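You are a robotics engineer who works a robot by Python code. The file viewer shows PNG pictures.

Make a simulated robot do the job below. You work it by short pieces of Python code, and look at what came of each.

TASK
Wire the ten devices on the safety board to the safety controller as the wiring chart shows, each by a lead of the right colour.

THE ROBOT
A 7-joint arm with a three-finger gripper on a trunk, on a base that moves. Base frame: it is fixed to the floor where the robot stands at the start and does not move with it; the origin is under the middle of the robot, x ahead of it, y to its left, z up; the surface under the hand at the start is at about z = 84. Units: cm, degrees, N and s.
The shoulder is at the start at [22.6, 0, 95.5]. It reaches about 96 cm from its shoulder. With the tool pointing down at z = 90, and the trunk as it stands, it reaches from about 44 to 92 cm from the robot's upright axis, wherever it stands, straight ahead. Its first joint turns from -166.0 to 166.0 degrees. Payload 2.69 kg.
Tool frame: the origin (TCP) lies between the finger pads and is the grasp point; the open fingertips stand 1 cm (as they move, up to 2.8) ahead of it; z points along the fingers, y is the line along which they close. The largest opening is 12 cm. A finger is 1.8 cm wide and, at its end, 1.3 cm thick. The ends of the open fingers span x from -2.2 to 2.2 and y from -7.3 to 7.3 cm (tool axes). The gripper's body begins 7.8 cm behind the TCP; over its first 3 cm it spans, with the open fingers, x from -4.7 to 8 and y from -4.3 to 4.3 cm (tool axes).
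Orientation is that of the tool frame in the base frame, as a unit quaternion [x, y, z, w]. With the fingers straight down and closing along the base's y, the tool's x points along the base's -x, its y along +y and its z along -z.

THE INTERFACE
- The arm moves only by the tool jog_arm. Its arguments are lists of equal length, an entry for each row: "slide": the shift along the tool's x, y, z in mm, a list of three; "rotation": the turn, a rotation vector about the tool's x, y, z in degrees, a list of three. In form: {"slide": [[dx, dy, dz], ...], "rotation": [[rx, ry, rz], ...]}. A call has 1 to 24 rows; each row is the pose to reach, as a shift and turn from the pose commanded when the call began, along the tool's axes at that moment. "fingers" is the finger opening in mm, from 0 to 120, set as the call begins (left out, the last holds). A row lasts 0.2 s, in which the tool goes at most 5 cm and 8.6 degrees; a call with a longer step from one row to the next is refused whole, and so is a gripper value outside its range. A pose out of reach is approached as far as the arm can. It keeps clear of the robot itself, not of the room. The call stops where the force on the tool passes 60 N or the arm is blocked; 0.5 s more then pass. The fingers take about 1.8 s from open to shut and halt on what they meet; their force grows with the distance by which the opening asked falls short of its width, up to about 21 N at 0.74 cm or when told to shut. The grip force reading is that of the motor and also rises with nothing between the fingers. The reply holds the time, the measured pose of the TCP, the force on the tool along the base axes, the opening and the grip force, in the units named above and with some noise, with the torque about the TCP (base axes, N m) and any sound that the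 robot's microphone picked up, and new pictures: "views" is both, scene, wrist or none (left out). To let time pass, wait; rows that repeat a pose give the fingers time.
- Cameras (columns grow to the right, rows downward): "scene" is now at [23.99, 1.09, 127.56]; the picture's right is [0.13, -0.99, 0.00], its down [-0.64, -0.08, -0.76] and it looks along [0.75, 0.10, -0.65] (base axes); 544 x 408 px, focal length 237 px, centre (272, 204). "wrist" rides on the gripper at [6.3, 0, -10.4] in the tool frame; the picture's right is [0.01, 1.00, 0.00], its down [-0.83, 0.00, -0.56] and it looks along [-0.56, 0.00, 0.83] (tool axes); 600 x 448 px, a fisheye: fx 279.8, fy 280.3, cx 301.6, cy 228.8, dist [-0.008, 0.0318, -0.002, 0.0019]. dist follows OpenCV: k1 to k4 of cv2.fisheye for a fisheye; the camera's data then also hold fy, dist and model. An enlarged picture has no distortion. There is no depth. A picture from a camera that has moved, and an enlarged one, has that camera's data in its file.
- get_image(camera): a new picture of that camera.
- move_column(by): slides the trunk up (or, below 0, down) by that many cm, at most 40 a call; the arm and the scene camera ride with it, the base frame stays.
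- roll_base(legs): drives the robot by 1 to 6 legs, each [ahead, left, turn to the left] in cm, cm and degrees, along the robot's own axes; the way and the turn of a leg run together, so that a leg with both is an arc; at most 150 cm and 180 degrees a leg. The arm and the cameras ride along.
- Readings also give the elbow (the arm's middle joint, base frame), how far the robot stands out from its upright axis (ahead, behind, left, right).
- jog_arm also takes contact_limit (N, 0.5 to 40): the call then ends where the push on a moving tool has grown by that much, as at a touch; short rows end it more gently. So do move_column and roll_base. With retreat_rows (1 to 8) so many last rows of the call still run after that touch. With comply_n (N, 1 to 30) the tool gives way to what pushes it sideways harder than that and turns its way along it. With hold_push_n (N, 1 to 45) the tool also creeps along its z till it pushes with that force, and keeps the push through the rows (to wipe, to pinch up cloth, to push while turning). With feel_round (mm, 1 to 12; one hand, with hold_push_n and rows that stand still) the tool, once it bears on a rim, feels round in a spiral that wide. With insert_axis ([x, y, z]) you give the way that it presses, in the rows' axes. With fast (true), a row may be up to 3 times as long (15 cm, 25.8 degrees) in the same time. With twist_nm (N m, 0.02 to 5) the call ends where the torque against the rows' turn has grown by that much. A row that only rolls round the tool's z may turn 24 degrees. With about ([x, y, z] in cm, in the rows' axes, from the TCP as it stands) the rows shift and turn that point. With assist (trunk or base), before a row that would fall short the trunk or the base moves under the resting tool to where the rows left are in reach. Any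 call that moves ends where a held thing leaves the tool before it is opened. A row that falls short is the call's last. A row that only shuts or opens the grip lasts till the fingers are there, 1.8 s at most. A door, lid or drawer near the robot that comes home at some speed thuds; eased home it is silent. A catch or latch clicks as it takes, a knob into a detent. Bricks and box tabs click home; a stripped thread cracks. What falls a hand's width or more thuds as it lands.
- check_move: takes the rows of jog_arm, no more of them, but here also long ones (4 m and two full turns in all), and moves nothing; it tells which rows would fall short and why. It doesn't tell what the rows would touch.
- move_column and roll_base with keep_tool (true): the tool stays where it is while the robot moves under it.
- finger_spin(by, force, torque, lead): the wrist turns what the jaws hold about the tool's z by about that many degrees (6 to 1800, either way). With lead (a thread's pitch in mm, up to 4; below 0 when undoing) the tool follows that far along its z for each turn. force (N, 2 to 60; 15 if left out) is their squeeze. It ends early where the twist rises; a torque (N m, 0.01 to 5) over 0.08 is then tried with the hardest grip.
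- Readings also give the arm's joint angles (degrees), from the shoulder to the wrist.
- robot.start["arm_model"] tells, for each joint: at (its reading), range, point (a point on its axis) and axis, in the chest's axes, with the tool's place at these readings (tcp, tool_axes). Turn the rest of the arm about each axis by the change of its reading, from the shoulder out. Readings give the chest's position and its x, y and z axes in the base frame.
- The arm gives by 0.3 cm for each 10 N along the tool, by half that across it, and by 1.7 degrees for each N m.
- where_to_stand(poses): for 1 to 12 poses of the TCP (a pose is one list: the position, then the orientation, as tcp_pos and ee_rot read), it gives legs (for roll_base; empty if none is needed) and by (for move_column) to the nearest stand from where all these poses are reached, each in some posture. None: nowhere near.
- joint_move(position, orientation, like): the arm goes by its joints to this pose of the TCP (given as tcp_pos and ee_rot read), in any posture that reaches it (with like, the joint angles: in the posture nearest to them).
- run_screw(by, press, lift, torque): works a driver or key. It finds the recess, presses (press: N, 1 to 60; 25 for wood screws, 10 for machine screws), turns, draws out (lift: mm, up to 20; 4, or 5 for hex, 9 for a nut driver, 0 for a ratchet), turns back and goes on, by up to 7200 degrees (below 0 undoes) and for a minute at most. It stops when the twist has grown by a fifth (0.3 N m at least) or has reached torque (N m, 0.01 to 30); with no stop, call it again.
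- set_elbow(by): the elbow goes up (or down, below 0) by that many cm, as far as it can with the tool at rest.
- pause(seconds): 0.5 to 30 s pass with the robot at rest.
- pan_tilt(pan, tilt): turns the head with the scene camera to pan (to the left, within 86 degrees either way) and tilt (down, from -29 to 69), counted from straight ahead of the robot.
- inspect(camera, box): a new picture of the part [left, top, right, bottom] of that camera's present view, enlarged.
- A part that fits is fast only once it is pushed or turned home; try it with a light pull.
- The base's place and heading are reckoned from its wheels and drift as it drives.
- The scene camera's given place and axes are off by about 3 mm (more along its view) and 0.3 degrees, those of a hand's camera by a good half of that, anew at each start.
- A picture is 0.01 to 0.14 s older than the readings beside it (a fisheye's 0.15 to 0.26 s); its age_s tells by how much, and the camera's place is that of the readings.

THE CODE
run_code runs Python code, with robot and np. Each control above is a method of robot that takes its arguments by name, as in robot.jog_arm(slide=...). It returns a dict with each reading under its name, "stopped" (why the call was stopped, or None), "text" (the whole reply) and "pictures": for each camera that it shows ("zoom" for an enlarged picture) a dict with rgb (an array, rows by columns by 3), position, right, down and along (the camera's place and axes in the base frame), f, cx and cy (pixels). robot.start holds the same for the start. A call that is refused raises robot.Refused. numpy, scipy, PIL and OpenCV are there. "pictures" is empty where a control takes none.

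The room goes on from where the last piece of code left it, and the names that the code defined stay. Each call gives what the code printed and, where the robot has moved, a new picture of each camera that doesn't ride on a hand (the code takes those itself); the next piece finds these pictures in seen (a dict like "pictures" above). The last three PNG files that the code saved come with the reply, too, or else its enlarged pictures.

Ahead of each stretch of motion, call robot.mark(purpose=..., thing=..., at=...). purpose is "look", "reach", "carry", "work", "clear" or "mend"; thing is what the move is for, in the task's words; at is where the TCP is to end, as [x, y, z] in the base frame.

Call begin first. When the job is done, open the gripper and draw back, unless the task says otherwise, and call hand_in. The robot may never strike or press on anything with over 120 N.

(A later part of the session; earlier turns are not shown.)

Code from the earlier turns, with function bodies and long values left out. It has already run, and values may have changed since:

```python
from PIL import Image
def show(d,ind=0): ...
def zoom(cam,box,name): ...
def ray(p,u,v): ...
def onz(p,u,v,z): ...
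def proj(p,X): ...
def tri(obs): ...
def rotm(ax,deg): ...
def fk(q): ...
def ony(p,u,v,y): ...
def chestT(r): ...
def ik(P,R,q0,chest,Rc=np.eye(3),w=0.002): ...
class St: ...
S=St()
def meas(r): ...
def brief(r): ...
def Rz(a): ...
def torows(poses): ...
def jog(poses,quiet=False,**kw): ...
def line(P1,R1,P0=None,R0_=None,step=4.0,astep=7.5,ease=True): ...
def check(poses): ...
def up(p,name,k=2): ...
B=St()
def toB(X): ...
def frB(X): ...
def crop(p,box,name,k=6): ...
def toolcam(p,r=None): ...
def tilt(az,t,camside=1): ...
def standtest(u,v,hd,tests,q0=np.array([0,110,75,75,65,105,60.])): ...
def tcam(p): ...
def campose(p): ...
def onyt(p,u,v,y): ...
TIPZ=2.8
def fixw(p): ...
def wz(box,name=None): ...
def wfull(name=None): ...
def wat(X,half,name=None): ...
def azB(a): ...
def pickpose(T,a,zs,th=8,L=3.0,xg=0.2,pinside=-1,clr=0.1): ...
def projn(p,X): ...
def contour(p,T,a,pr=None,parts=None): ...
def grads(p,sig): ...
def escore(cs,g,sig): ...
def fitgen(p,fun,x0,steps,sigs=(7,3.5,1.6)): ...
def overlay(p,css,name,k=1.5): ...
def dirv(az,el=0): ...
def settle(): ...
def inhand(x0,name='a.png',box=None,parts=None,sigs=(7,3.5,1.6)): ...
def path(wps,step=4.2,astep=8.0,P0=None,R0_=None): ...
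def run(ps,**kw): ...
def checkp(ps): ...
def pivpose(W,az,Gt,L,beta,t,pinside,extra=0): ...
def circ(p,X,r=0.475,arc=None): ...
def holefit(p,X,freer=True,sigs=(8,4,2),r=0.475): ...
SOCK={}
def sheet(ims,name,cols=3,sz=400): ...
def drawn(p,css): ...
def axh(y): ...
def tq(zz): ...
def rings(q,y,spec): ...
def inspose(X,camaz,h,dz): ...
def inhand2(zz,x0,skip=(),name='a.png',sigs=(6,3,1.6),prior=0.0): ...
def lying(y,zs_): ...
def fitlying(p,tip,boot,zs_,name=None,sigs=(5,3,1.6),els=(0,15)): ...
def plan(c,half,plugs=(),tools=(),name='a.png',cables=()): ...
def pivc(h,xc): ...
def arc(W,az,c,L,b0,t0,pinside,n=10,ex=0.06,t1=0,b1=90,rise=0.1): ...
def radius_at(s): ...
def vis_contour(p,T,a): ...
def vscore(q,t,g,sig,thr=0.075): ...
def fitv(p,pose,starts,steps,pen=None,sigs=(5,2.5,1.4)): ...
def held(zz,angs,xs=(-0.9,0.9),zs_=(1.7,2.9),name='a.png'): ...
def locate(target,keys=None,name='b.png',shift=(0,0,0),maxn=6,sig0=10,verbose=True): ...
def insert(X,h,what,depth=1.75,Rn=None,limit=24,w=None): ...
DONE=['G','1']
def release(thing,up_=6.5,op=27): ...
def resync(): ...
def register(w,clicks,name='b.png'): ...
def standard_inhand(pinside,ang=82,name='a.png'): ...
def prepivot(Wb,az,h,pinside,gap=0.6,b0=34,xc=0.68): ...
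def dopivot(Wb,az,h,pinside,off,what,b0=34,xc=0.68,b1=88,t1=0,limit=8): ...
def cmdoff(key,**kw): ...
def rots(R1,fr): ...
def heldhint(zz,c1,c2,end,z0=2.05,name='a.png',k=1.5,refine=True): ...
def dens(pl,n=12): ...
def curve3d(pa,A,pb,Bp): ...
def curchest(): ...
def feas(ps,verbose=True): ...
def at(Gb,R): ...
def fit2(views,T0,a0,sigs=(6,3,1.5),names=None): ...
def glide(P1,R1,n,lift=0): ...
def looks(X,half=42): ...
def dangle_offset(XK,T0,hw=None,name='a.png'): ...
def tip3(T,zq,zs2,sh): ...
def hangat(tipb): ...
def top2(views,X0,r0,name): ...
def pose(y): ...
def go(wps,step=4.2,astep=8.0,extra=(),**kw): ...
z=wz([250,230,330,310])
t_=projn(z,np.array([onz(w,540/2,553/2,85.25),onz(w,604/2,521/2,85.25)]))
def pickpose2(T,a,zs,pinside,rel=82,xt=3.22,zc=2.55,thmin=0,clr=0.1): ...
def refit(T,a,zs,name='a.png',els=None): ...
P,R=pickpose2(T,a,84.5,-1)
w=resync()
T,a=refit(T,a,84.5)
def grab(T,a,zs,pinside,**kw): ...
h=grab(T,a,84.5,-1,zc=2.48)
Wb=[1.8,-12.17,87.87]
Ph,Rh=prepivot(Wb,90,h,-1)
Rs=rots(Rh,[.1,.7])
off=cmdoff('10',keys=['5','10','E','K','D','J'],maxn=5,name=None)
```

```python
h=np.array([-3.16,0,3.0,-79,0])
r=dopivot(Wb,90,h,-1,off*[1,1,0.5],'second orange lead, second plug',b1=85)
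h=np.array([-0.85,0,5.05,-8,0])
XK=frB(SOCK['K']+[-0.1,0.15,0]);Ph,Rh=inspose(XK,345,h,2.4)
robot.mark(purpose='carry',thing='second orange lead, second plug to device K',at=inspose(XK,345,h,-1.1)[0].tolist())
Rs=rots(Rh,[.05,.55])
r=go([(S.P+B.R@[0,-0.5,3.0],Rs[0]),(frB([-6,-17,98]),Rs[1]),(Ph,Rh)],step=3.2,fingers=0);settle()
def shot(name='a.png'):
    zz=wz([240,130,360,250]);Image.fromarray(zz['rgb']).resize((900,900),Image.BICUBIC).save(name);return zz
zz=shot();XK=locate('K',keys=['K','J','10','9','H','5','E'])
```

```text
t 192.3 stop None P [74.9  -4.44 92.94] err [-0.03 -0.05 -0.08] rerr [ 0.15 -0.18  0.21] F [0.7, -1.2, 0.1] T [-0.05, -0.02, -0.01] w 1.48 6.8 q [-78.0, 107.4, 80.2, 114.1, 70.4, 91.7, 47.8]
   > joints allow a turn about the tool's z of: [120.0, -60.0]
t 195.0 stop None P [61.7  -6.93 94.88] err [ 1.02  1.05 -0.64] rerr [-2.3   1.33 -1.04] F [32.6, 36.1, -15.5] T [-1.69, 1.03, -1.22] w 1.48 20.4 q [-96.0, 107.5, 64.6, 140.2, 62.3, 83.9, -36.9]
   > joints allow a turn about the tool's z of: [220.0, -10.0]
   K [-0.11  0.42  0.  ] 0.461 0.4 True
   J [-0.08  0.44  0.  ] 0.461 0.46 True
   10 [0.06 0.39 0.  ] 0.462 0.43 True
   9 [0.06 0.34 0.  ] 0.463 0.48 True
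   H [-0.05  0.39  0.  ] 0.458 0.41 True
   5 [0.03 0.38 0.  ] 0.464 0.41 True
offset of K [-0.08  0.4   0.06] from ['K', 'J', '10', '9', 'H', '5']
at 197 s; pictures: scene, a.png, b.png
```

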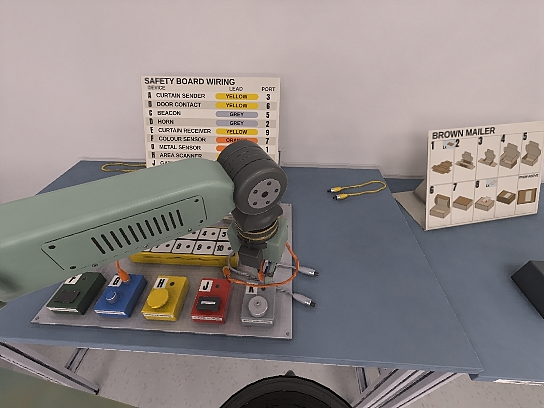

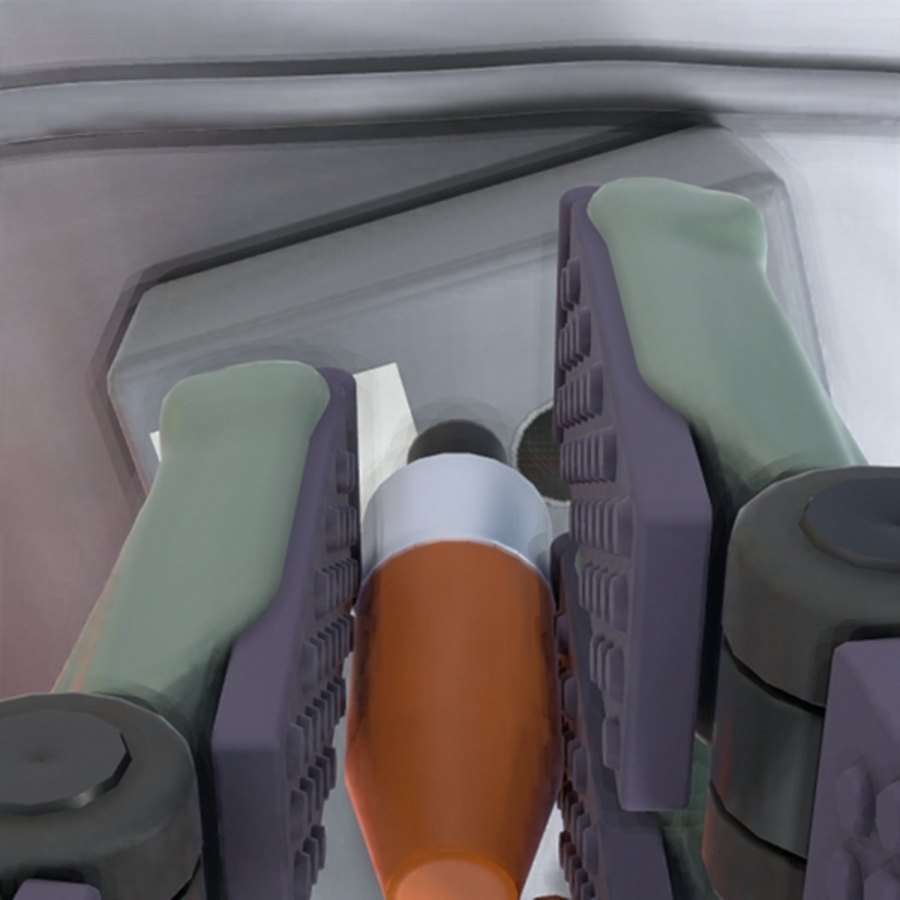

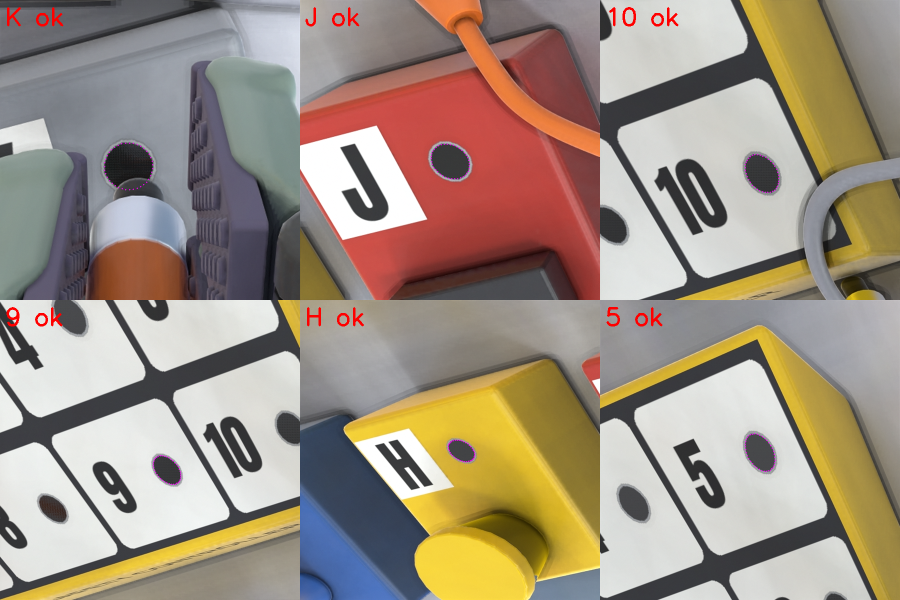

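```python
r=settle();brief(r)
w=wfull('a.png');zs=zoom('scene',[150,200,330,335],'b.png');zz=shot('c.png')
```

```text
t 197.1 stop None P [60.58 -8.12 95.36] err [-0.1  -0.14 -0.16] rerr [ 0.26 -0.05 -0.  ] F [0.0, 0.3, -1.0] T [0.0, 0.01, 0.03] w 1.48 21.3 q [-95.0, 110.5, 62.8, 142.1, 61.9, 83.4, -41.4]
   > mean force: [0.14, -0.01, -0.14]
at 197 s; pictures: scene, a.png, b.png, c.png
```

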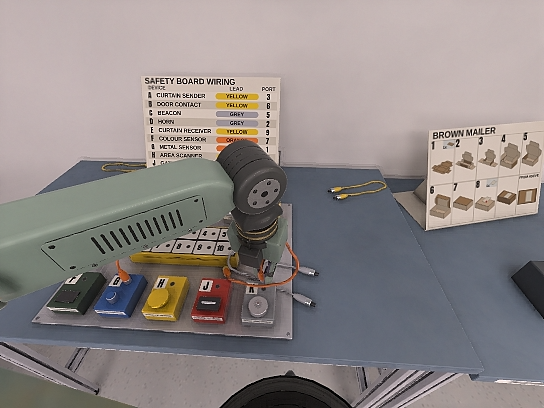

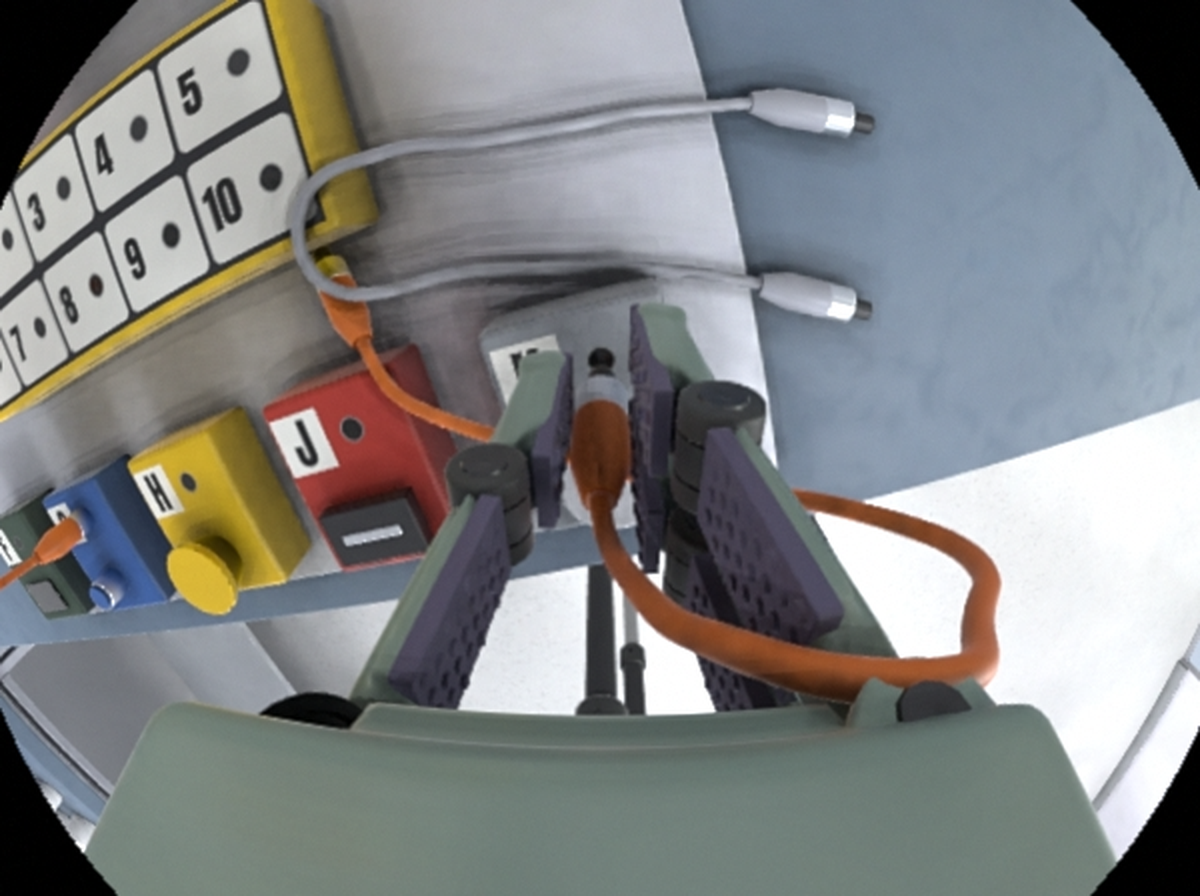

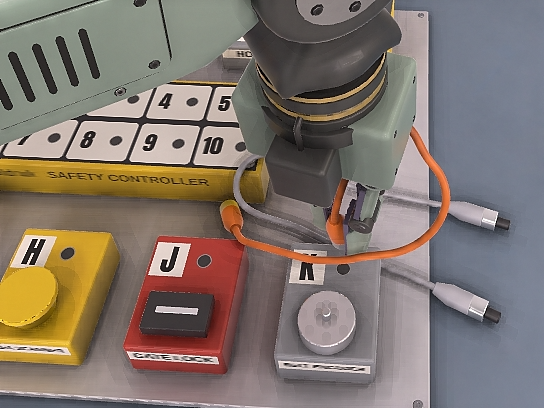

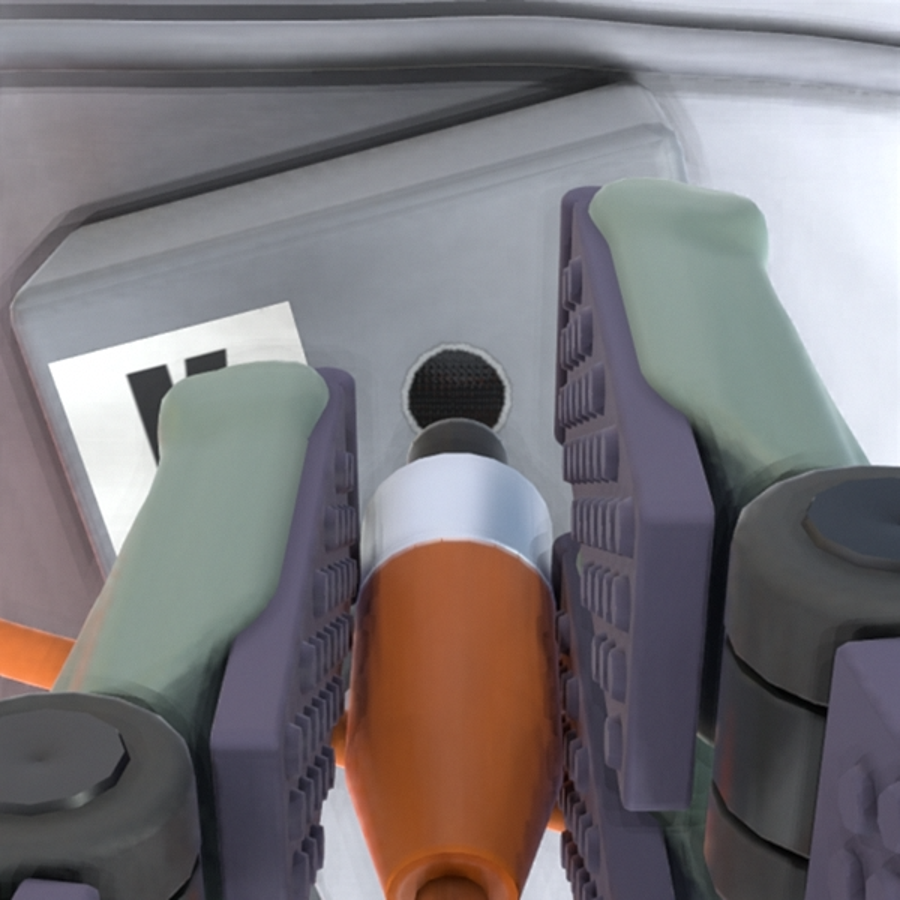

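```python
DONE.remove('8')
h=heldhint(zz,454,541,872,z0=2.1)
zq=wz([130,105,230,205],'b.png');zs2=zoom('scene',[205,245,265,295],'c.png')
```

```text
hint fit [-1.29  0.02  2.02 12.11  0.  ] [-1.39  1.99 -0.61 -0.65]
held: tip [-0.73  0.03  4.92] angle [9.35 0.12] G3 [-1.22  0.02  1.96]
at 197 s; pictures: a.png, b.png, c.png
```

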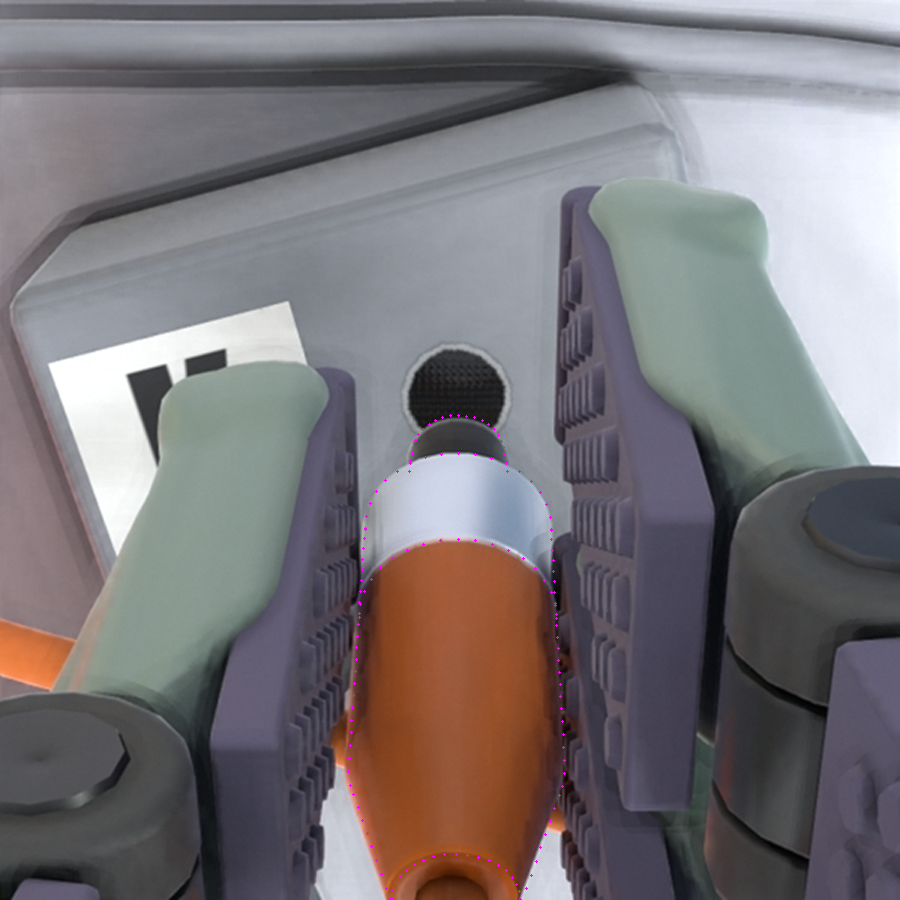

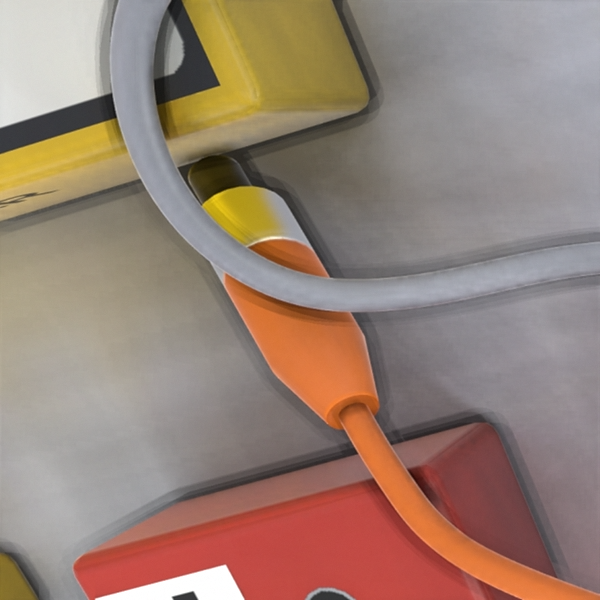

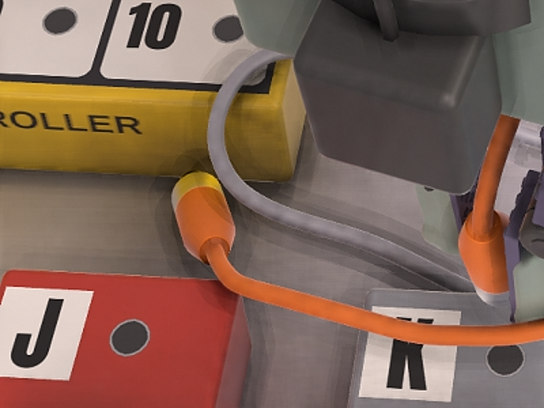

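```python
wps=[(frB([-10,-18,99]),tilt(320,0,1)),(frB([-7,-15,104]),tilt(240,0,1)),(frB([-3,-13,112]),tilt(200,18,1)),(frB([2,-15,124]),tilt(195,42,1))]
ps=path(wps,step=3.5);print(len(ps),checkp(ps));feas(ps[::3])
ps2=path([(frB([6,-30,125]),tilt(200,42,1)),(frB([7,-42,121]),tilt(205,38,1))],P0=ps[-1][0],R0_=ps[-1][1]);print(checkp(ps[::2]+ps2))
```

```text
24 every row is in reach
[-11.47 -19.12  96.11] [-94. 110.  62. 140.  61.  86. -37.] 0.0
[ -9.94 -17.95  99.11] [-87. 109.  62. 131.  57.  97. -13.] 0.0
[ -9.01 -17.01 100.69] [-84. 105.  60. 127.  59. 103.  10.] 0.0
[ -8.31 -16.17 101.82] [-81. 101.  57. 125.  61. 109.  32.] 0.0
[ -7.42 -15.32 103.28] [-78.  98.  54. 121.  62. 115.  56.] 0.0
[ -5.91 -14.24 106.02] [-79. 102.  52. 120.  66. 115.  81.] 0.0
[ -3.55 -13.13 110.82] [-78. 104.  47. 117.  72. 115. 106.] 0.0
[  0.11 -13.94 119.33] [-77. 110.  40. 113.  82. 110. 117.] 0.0
would fall short: row 18, 19, 20 (row 18: joint 2, 6 at its end (1 is at the shoulder); short by 3.1 cm and 2.0 degrees; another posture of the arm reaches the last pose; with assist the robot looks for a place from which the rows are in reach)
at 197 s; pictures: scene
```

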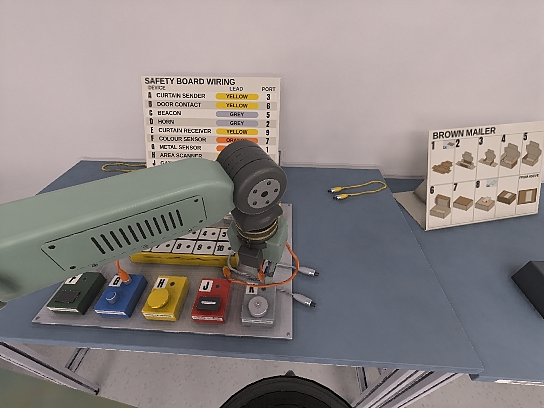

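```python
wps=[(frB([-10,-18,99]),tilt(320,0,1)),(frB([-7,-15,104]),tilt(240,0,1)),(frB([-3,-13,112]),tilt(195,20,1)),(frB([0,-15,124]),tilt(180,46,1))]
robot.mark(purpose='mend',thing='second orange lead: unwind it and lift its loose end out of the lane',at=wps[-1][0].tolist())
r=go(wps,step=3.5);settle()
w=wfull('a.png');zs=zoom('scene',[130,60,400,330],'b.png')
```

```text
t 203.1 stop None P [ 73.13  -5.81 123.97] err [ 0.09  0.02 -0.03] rerr [ 0.27  0.11 -0.26] F [0.8, -0.4, -1.1] T [0.02, 0.01, 0.01] w 1.48 20.4 q [-83.2, 108.5, 34.5, 115.1, 80.9, 97.2, 133.3]
   > joints allow a turn about the tool's z of: [40.0, -80.0]
at 206 s; pictures: scene, a.png, b.png
```

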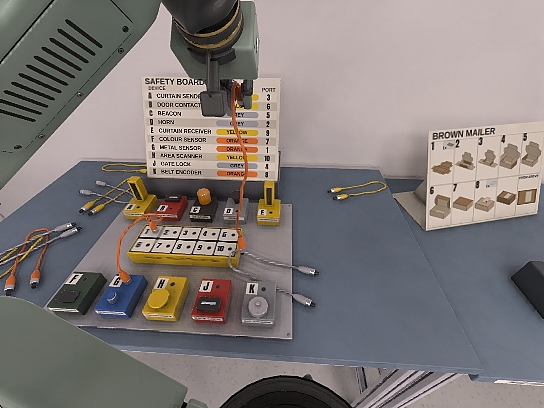

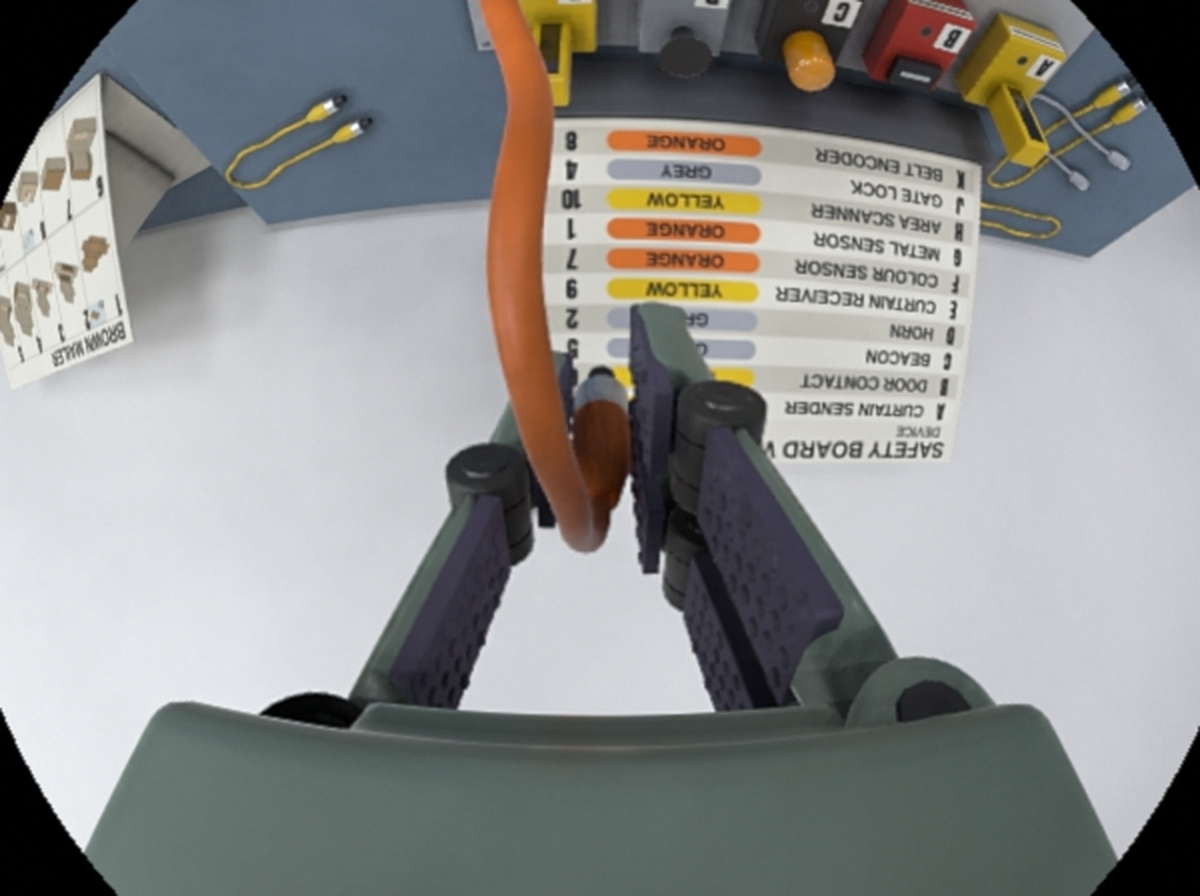

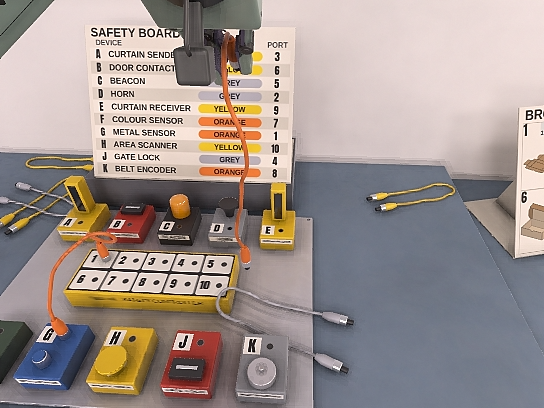

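```python
XK=frB(SOCK['K']+[-0.1,0.2,0]);Ph,Rh=inspose(XK,258,h,2.4)
wps=[(frB([4,-30,124]),tilt(172,46,1)),(frB([8,-44,120]),tilt(172,42,1)),(frB([6,-42,113]),tilt(178,32,1)),(frB([-2,-32,104]),tilt(215,16,1)),(Ph+B.R@[1.2,-2,2.5],rots(Rh,[1])[0]),(Ph,Rh)]
ps=path(wps,step=3.0);print(len(ps),checkp(ps));feas(ps[::3])
```

```text
26 every row is in reach
[  0.37 -16.44 124.  ] [-82. 109.  35. 115.  81.  97. 132.] 0.0
[  2.66 -25.07 124.  ] [-73. 116.  40. 114.  81.  93. 126.] 0.0
[  5.03 -33.67 123.75] [-61. 123.  47. 109.  82.  90. 121.] 0.0
[  7.42 -42.01 121.78] [-44. 124.  56. 103.  88.  92. 115.] 0.0
[  6.54 -42.56 114.34] [-42. 122.  63. 106.  84.  94. 107.] 0.0
[  2.62 -37.79 108.23] [-47. 121.  66. 113.  77.  97.  88.] 0.0
[ -2.2  -31.77 103.82] [-56. 120.  66. 120.  68.  98.  70.] 0.0
[ -7.44 -26.69 100.59] [-68. 120.  65. 130.  62.  96.  49.] 0.0
[-11.73 -21.58  96.28] [-81. 116.  66. 138.  61.  92.  36.] 0.0
at 210 s; pictures: scene
```

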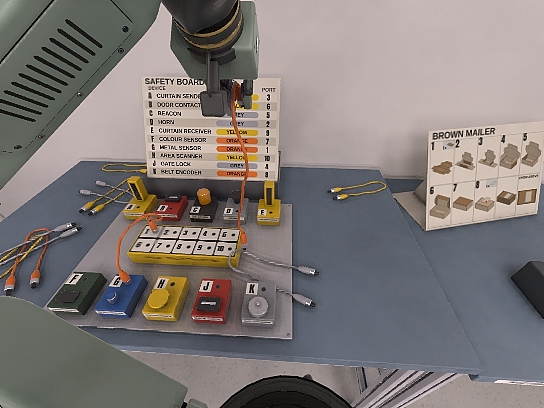

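```python
robot.mark(purpose='carry',thing='second orange lead, held plug to device K',at=inspose(XK,258,h,-1.1)[0].tolist())
r=go(wps,step=2.4);settle()
w=wfull('c.png');zs=zoom('scene',[200,180,400,330],'b.png');zz=shot()
```

```text
t 218.1 stop None P [59.9  -9.37 95.  ] err [-0.11 -0.09 -0.14] rerr [-0.23  0.02  0.01] F [0.1, -0.4, -0.4] T [0.01, 0.03, 0.02] w 1.48 21.1 q [-77.5, 104.9, 63.8, 140.3, 65.3, 102.2, 31.1]
   > joints allow a turn about the tool's z of: [140.0, -40.0]
at 219 s; pictures: scene, c.png, b.png, a.png
```

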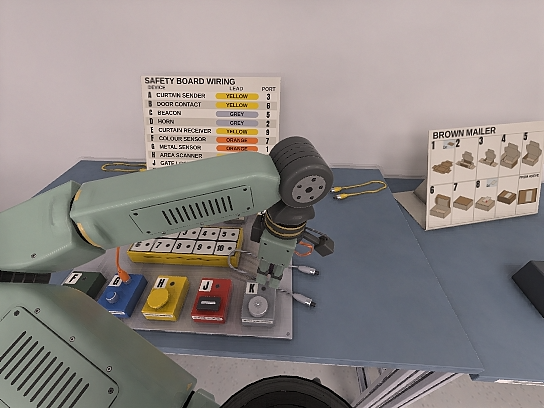

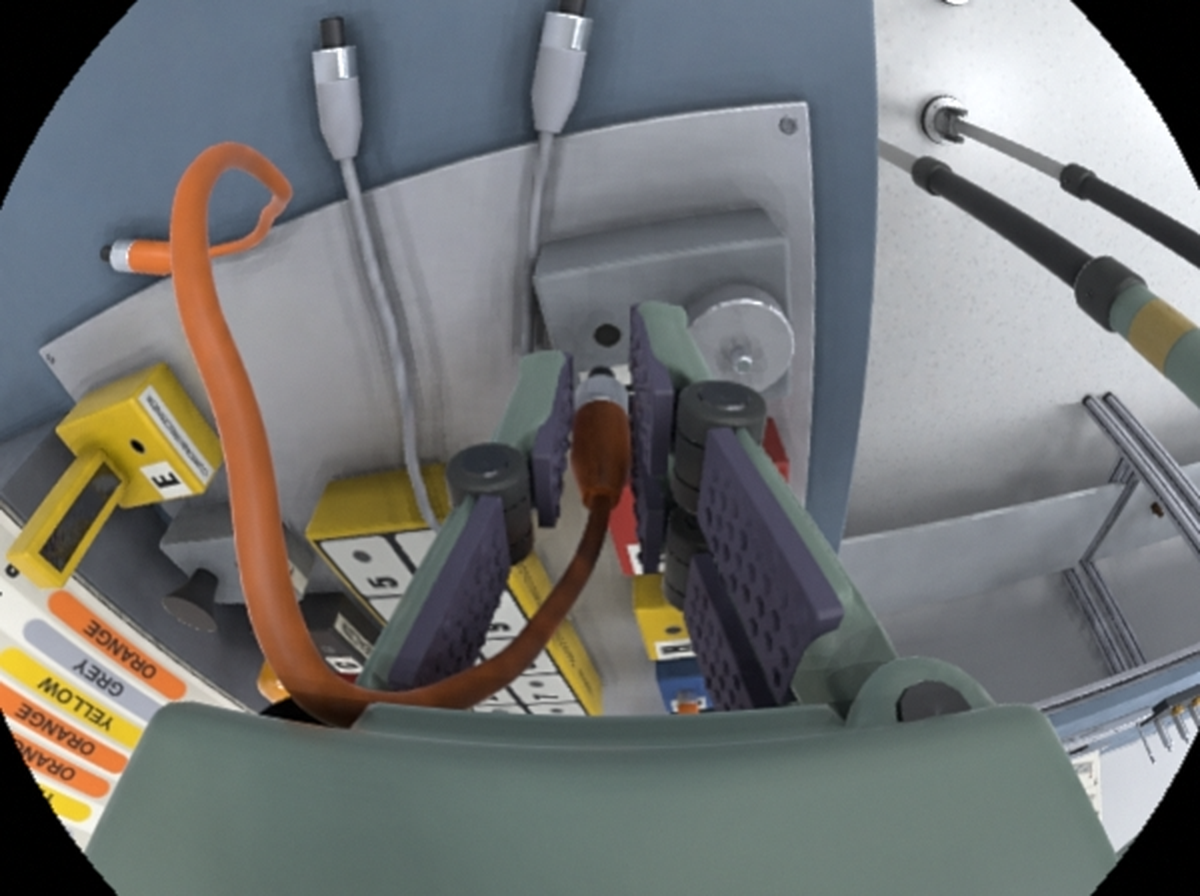

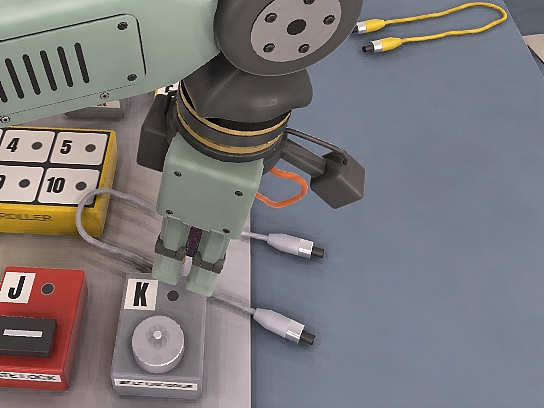

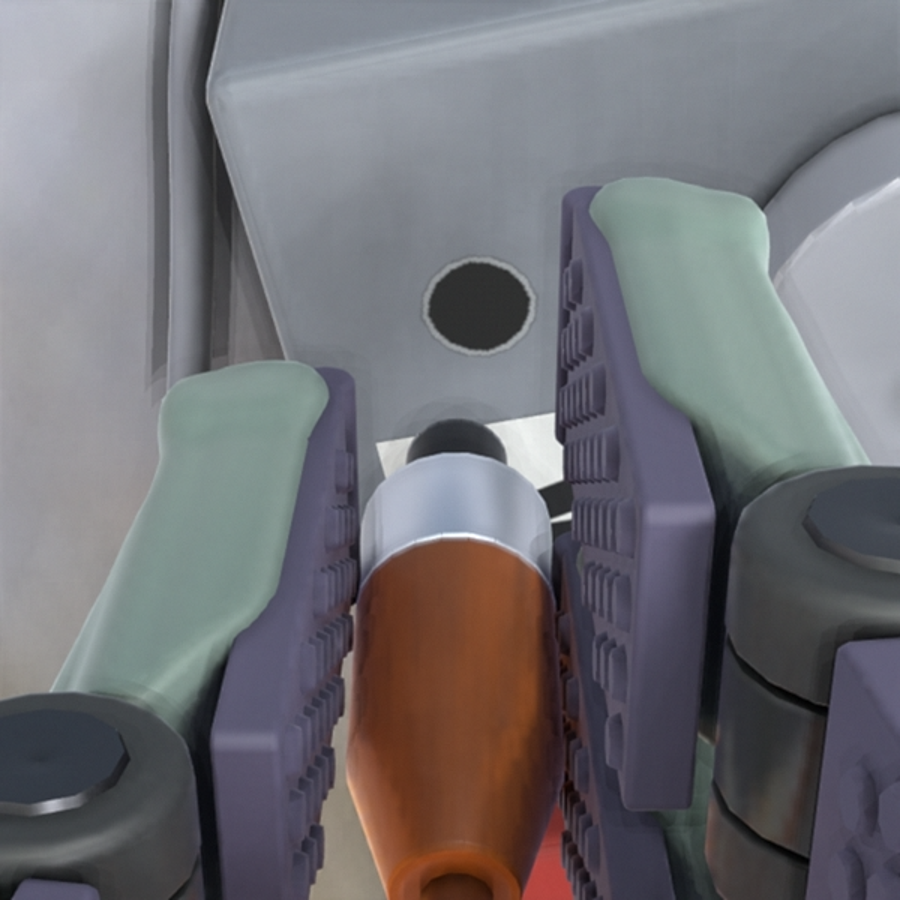

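```python
import inspect as _insp, types
names=[k for k,v in globals().items() if isinstance(v,types.FunctionType)]
print(names)
wfull('w.png')
```

```text
['show', 'zoom', 'ray', 'onz', 'proj', 'tri', 'rotm', 'fk', 'ony', 'least_squares', 'chestT', 'ik', 'meas', 'brief', 'Rz', 'torows', 'jog', 'line', 'check', 'up', 'toB', 'frB', 'crop', 'toolcam', 'tilt', 'standtest', 'tcam', 'campose', 'onyt', 'fixw', 'wz', 'wfull', 'wat', 'azB', 'pickpose', 'gaussian_filter', 'map_coordinates', 'minimize', 'projn', 'contour', 'grads', 'escore', 'fitgen', 'overlay', 'dirv', 'settle', 'inhand', 'path', 'run', 'checkp', 'pivpose', 'circ', 'holefit', 'sheet', 'drawn', 'arc', 'axh', 'tq', 'rings', 'inspose', 'inhand2', 'lying', 'fitlying', 'plan', 'pivc', 'radius_at', 'vis_contour', 'vscore', 'fitv', 'held', 'locate', 'insert', 'release', 'resync', 'register', 'standard_inhand', 'prepivot', 'dopivot', 'cmdoff', 'rots', 'heldhint', 'dens', 'curve3d', 'curchest', 'feas', 'at', 'fit2', 'glide', 'looks', 'dangle_offset', 'tip3', 'hangat', 'top2', 'pose', 'go', 'pickpose2', 'refit', 'grab', 'shot']
show (d, ind=0)
zoom (cam, box, name)
ray (p, u, v)
onz (p, u, v, z)
proj (p, X)
tri (obs)
rotm (ax, deg)
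fk (q)
ony (p, u, v, y)
least_squares (fun, x0, jac='2-point', bounds=(-inf, inf), method='trf', ftol=1e-08, xtol=1e-08, gtol=1e-08, x_scale=None, loss='linear', f_scale=1.0, diff_step=None, tr_solver=None, tr_options=None, jac_sparsity=None, max_nfev=None, verbose=0, args=(), kwargs=None, callback=None, workers=None)
chestT (r)
ik (P, R, q0, chest, Rc=array([[1., 0., 0.],
       [0., 1., 0.],
       [0., 0., 1.]]), w=0.002)
meas (r)
brief (r)
Rz (a)
torows (poses)
jog (poses, quiet=False, **kw)
line (P1, R1, P0=None, R0_=None, step=4.0, astep=7.5, ease=True)
check (poses)
up (p, name, k=2)
toB (X)
frB (X)
crop (p, box, name, k=6)
toolcam (p, r=None)
tilt (az, t, camside=1)
standtest (u, v, hd, tests, q0=array([  0., 110.,  75.,  75.,  65., 105.,  60.]))
tcam (p)
campose (p)
onyt (p, u, v, y)
fixw (p)
wz (box, name=None)
wfull (name=None)
wat (X, half, name=None)
azB (a)
pickpose (T, a, zs, th=8, L=3.0, xg=0.2, pinside=-1, clr=0.1)
gaussian_filter (input, sigma, order=0, output=None, mode='reflect', cval=0.0, truncate=4.0, *, radius=None, axes=None)
map_coordinates (input, coordinates, output=None, order=3, mode='constant', cval=0.0, prefilter=True)
minimize (fun, x0, args=(), method=None, jac=None, hess=None, hessp=None, bounds=None, constraints=(), tol=None, callback=None, options=None)
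projn (p, X)
contour (p, T, a, pr=None, parts=None)
grads (p, sig)
escore (cs, g, sig)
fitgen (p, fun, x0, steps, sigs=(7, 3.5, 1.6))
overlay (p, css, name, k=1.5)
dirv (az, el=0)
settle ()
inhand (x0, name='a.png', box=None, parts=None, sigs=(7, 3.5, 1.6))
path (wps, step=4.2, astep=8.0, P0=None, R0_=None)
run (ps, **kw)
checkp (ps)
pivpose (W, az, Gt, L, beta, t, pinside, extra=0)
circ (p, X, r=0.475, arc=None)
holefit (p, X, freer=True, sigs=(8, 4, 2), r=0.475)
sheet (ims, name, cols=3, sz=400)
drawn (p, css)
arc (W, az, c, L, b0, t0, pinside, n=10, ex=0.06, t1=0, b1=90, rise=0.1)
axh (y)
tq (zz)
rings (q, y, spec)
inspose (X, camaz, h, dz)
inhand2 (zz, x0, skip=(), name='a.png', sigs=(6, 3, 1.6), prior=0.0)
lying (y, zs_)
fitlying (p, tip, boot, zs_, name=None, sigs=(5, 3, 1.6), els=(0, 15))
plan (c, half, plugs=(), tools=(), name='a.png', cables=())
pivc (h, xc)
radius_at (s)
vis_contour (p, T, a)
vscore (q, t, g, sig, thr=0.075)
fitv (p, pose, starts, steps, pen=None, sigs=(5, 2.5, 1.4))
held (zz, angs, xs=(-0.9, 0.9), zs_=(1.7, 2.9), name='a.png')
locate (target, keys=None, name='b.png', shift=(0, 0, 0), maxn=6, sig0=10, verbose=True)
release (thing, up_=6.5, op=27)
resync ()
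register (w, clicks, name='b.png')
standard_inhand (pinside, ang=82, name='a.png')
prepivot (Wb, az, h, pinside, gap=0.6, b0=34, xc=0.68)
dopivot (Wb, az, h, pinside, off, what, b0=34, xc=0.68, b1=88, t1=0, limit=8)
cmdoff (key, **kw)
rots (R1, fr)
heldhint (zz, c1, c2, end, z0=2.05, name='a.png', k=1.5, refine=True)
dens (pl, n=12)
curve3d (pa, A, pb, Bp)
curchest ()
feas (ps, verbose=True)
at (Gb, R)
fit2 (views, T0, a0, sigs=(6, 3, 1.5), names=None)
glide (P1, R1, n, lift=0)
looks (X, half=42)
dangle_offset (XK, T0, hw=None, name='a.png')
tip3 (T, zq, zs2, sh)
hangat (tipb)
top2 (views, X0, r0, name)
pose (y)
go (wps, step=4.2, astep=8.0, extra=(), **kw)
pickpose2 (T, a, zs, pinside, rel=82, xt=3.22, zc=2.55, thmin=0, clr=0.1)
refit (T, a, zs, name='a.png', els=None)
grab (T, a, zs, pinside, **kw)
shot (name='a.png')
at 219 s; pictures: w.png
```

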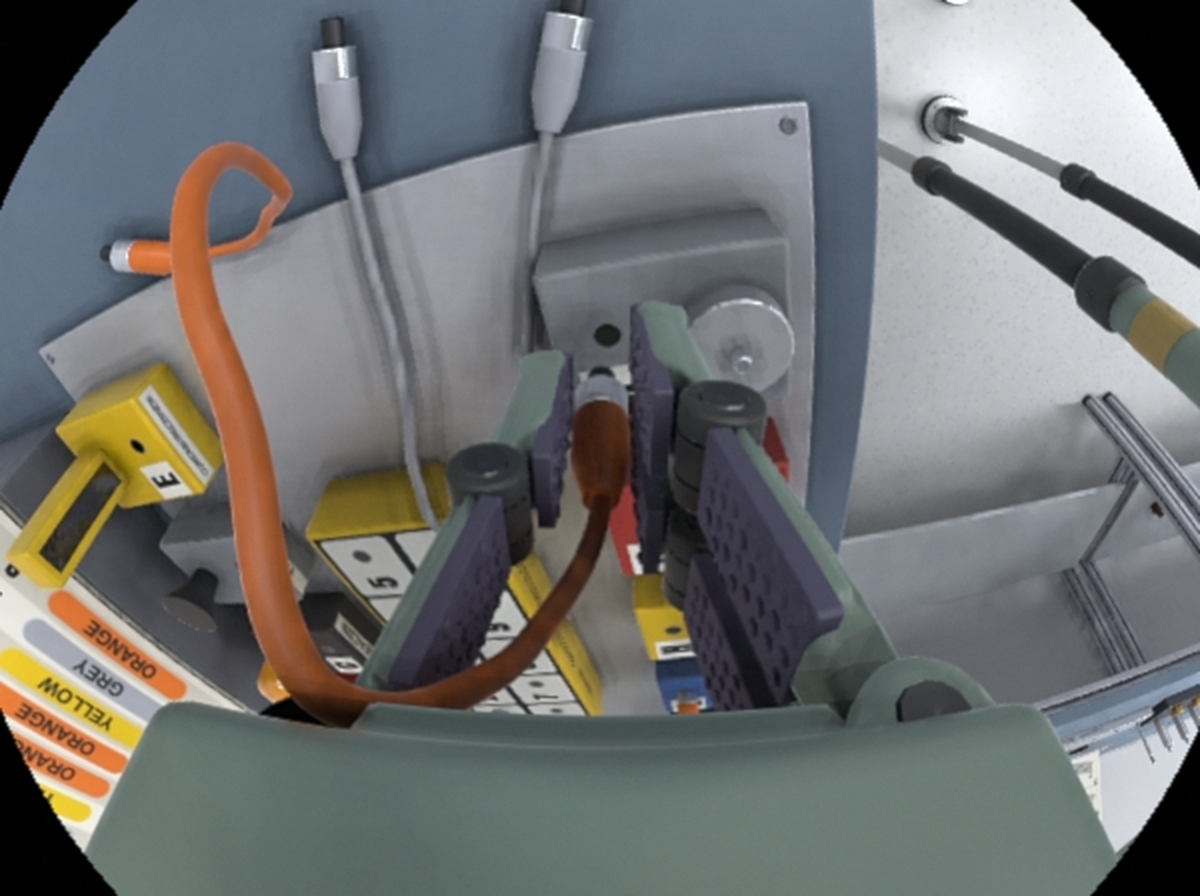

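```python
XK=locate('K',keys=['K','J','E','5','10'])
print(h, toB(XK))
```

```text
   K [-0.07  0.19  0.  ] 0.466 0.44 True
   J [ 0.17 -0.46  0.  ] 0.429 0.16 False
   E [0.3  0.22 0.  ] 0.448 0.61 True
   5 [0.11 0.14 0.  ] 0.477 0.39 True
   10 [0.15 0.15 0.  ] 0.517 0.12 False
offset of K [-0.08  0.12  0.1 ] from ['K', 'E', '5']
[-0.73  0.03  4.92  9.35  0.12] [-11.88 -19.33  88.1 ]
at 219 s; pictures: b.png
```

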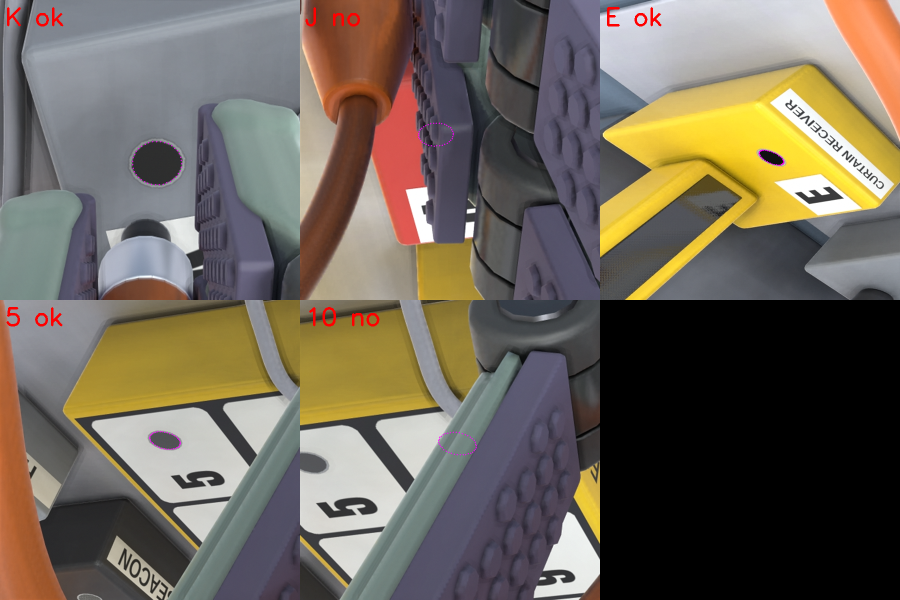

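```python
h=heldhint(shot('a.png'),454,541,872)
r,snap=insert(XK,h,'orange lead, first plug into device K',Rn=inspose(XK,258,h,0)[1],depth=2.05,limit=28)
settle();zz=shot('a.png');wfull('w.png')
```

```text
hint fit [-1.27  0.02  1.97 11.86  0.  ] [-1.34  1.91 -0.58 -0.63]
held: tip [-0.75  0.01  4.92] angle [ 8.57 -0.23] G3 [-1.2   0.02  1.95]
hole minus tip [-0.18  0.09 -2.46]
t 221.3 stop None P [59.83 -9.09 91.12] err [-0.07  0.03  0.47] rerr [ 0.67 -0.26  0.18] F [-0.6, 2.1, 12.4] T [0.28, -0.06, -0.01] w 1.48 20.9 q [-77.6, 102.4, 70.2, 143.1, 71.3, 99.6, 30.0]
   > joints allow a turn about the tool's z of: [140.0, -70.0]
   > heard: snap
depth 1.58 SNAP
at 222 s; pictures: scene, a.png, w.png
```

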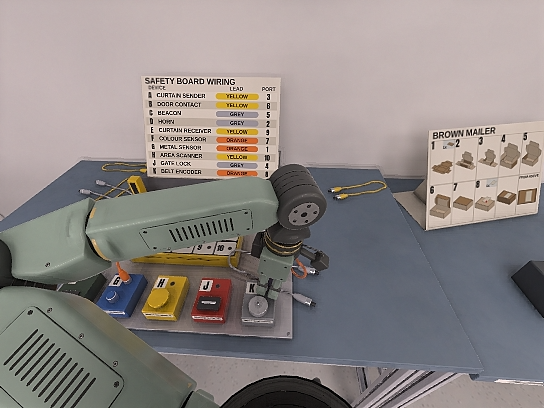

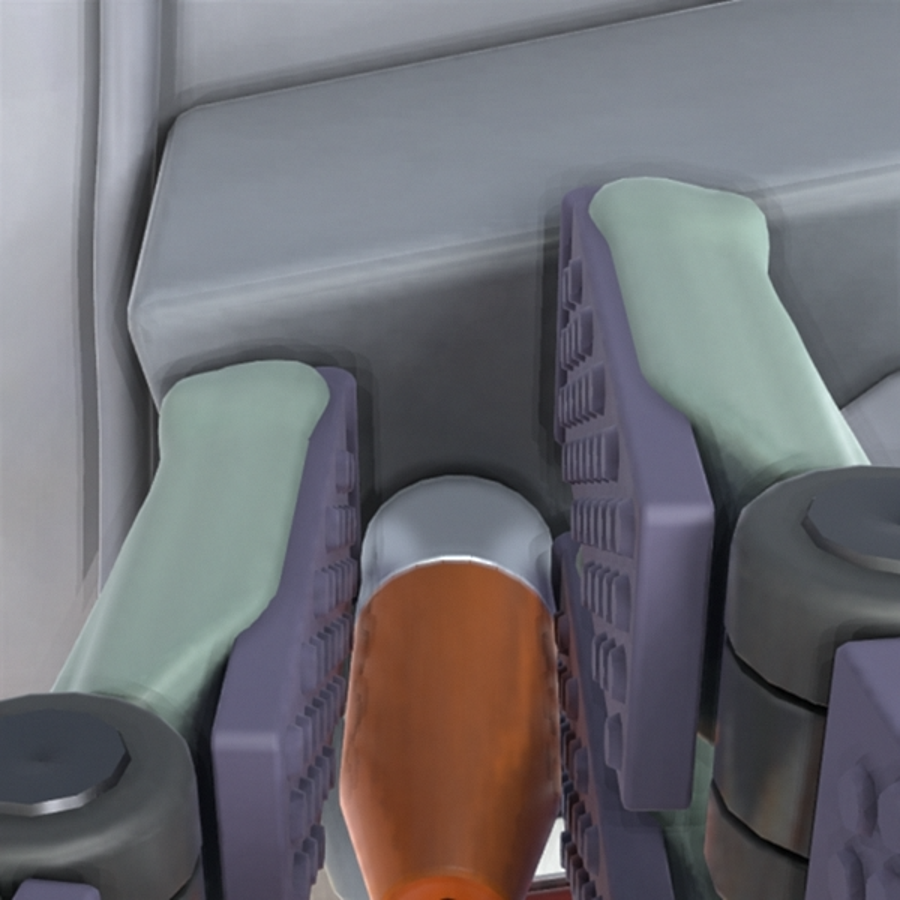

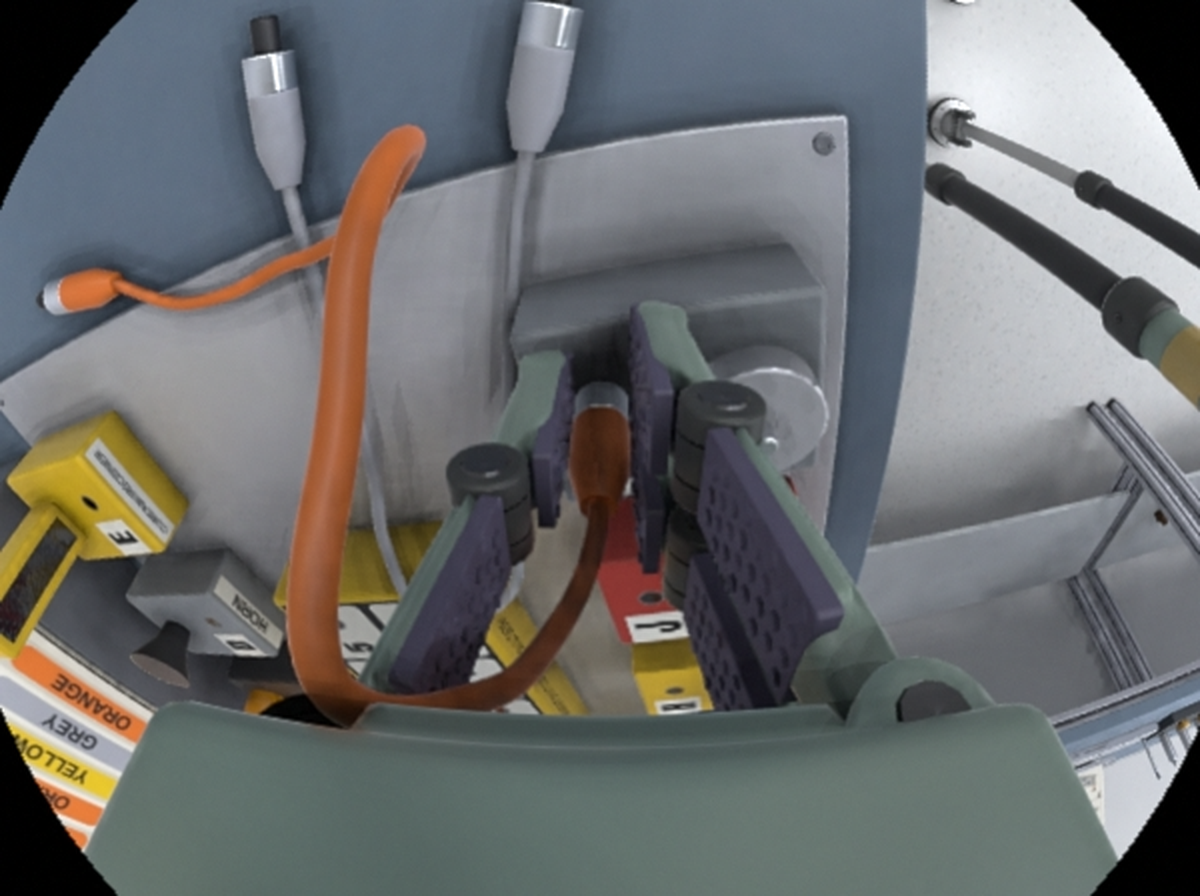

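```python
DONE.append('K')
release('orange lead at K',11.5,22)
P0=S.P.copy();xb=S.R[:,0].copy();xb[2]=0;xb/=np.linalg.norm(xb)
R1=tilt(258,2,1)
ps=path([(P0+[0,0,4.5],S.R),(P0+[0,0,11.5]-1.0*xb,R1)],step=3)
print(checkp(ps))
r=jog(ps,contact_limit=6)
settle();w=wfull('w.png')
```

```text
every row is in reach
t 227.6 stop None P [ 60.36  -8.36 102.72] err [ 0.08 -0.17  0.07] rerr [ 0.19  0.19 -0.08] F [0.9, 0.2, 1.1] T [-0.04, 0.01, 0.02] w 2.2 0.0 q [-82.7, 107.9, 54.2, 130.6, 53.6, 104.6, 40.0]
   > joints allow a turn about the tool's z of: [140.0, -20.0]
at 228 s; pictures: scene, w.png
```

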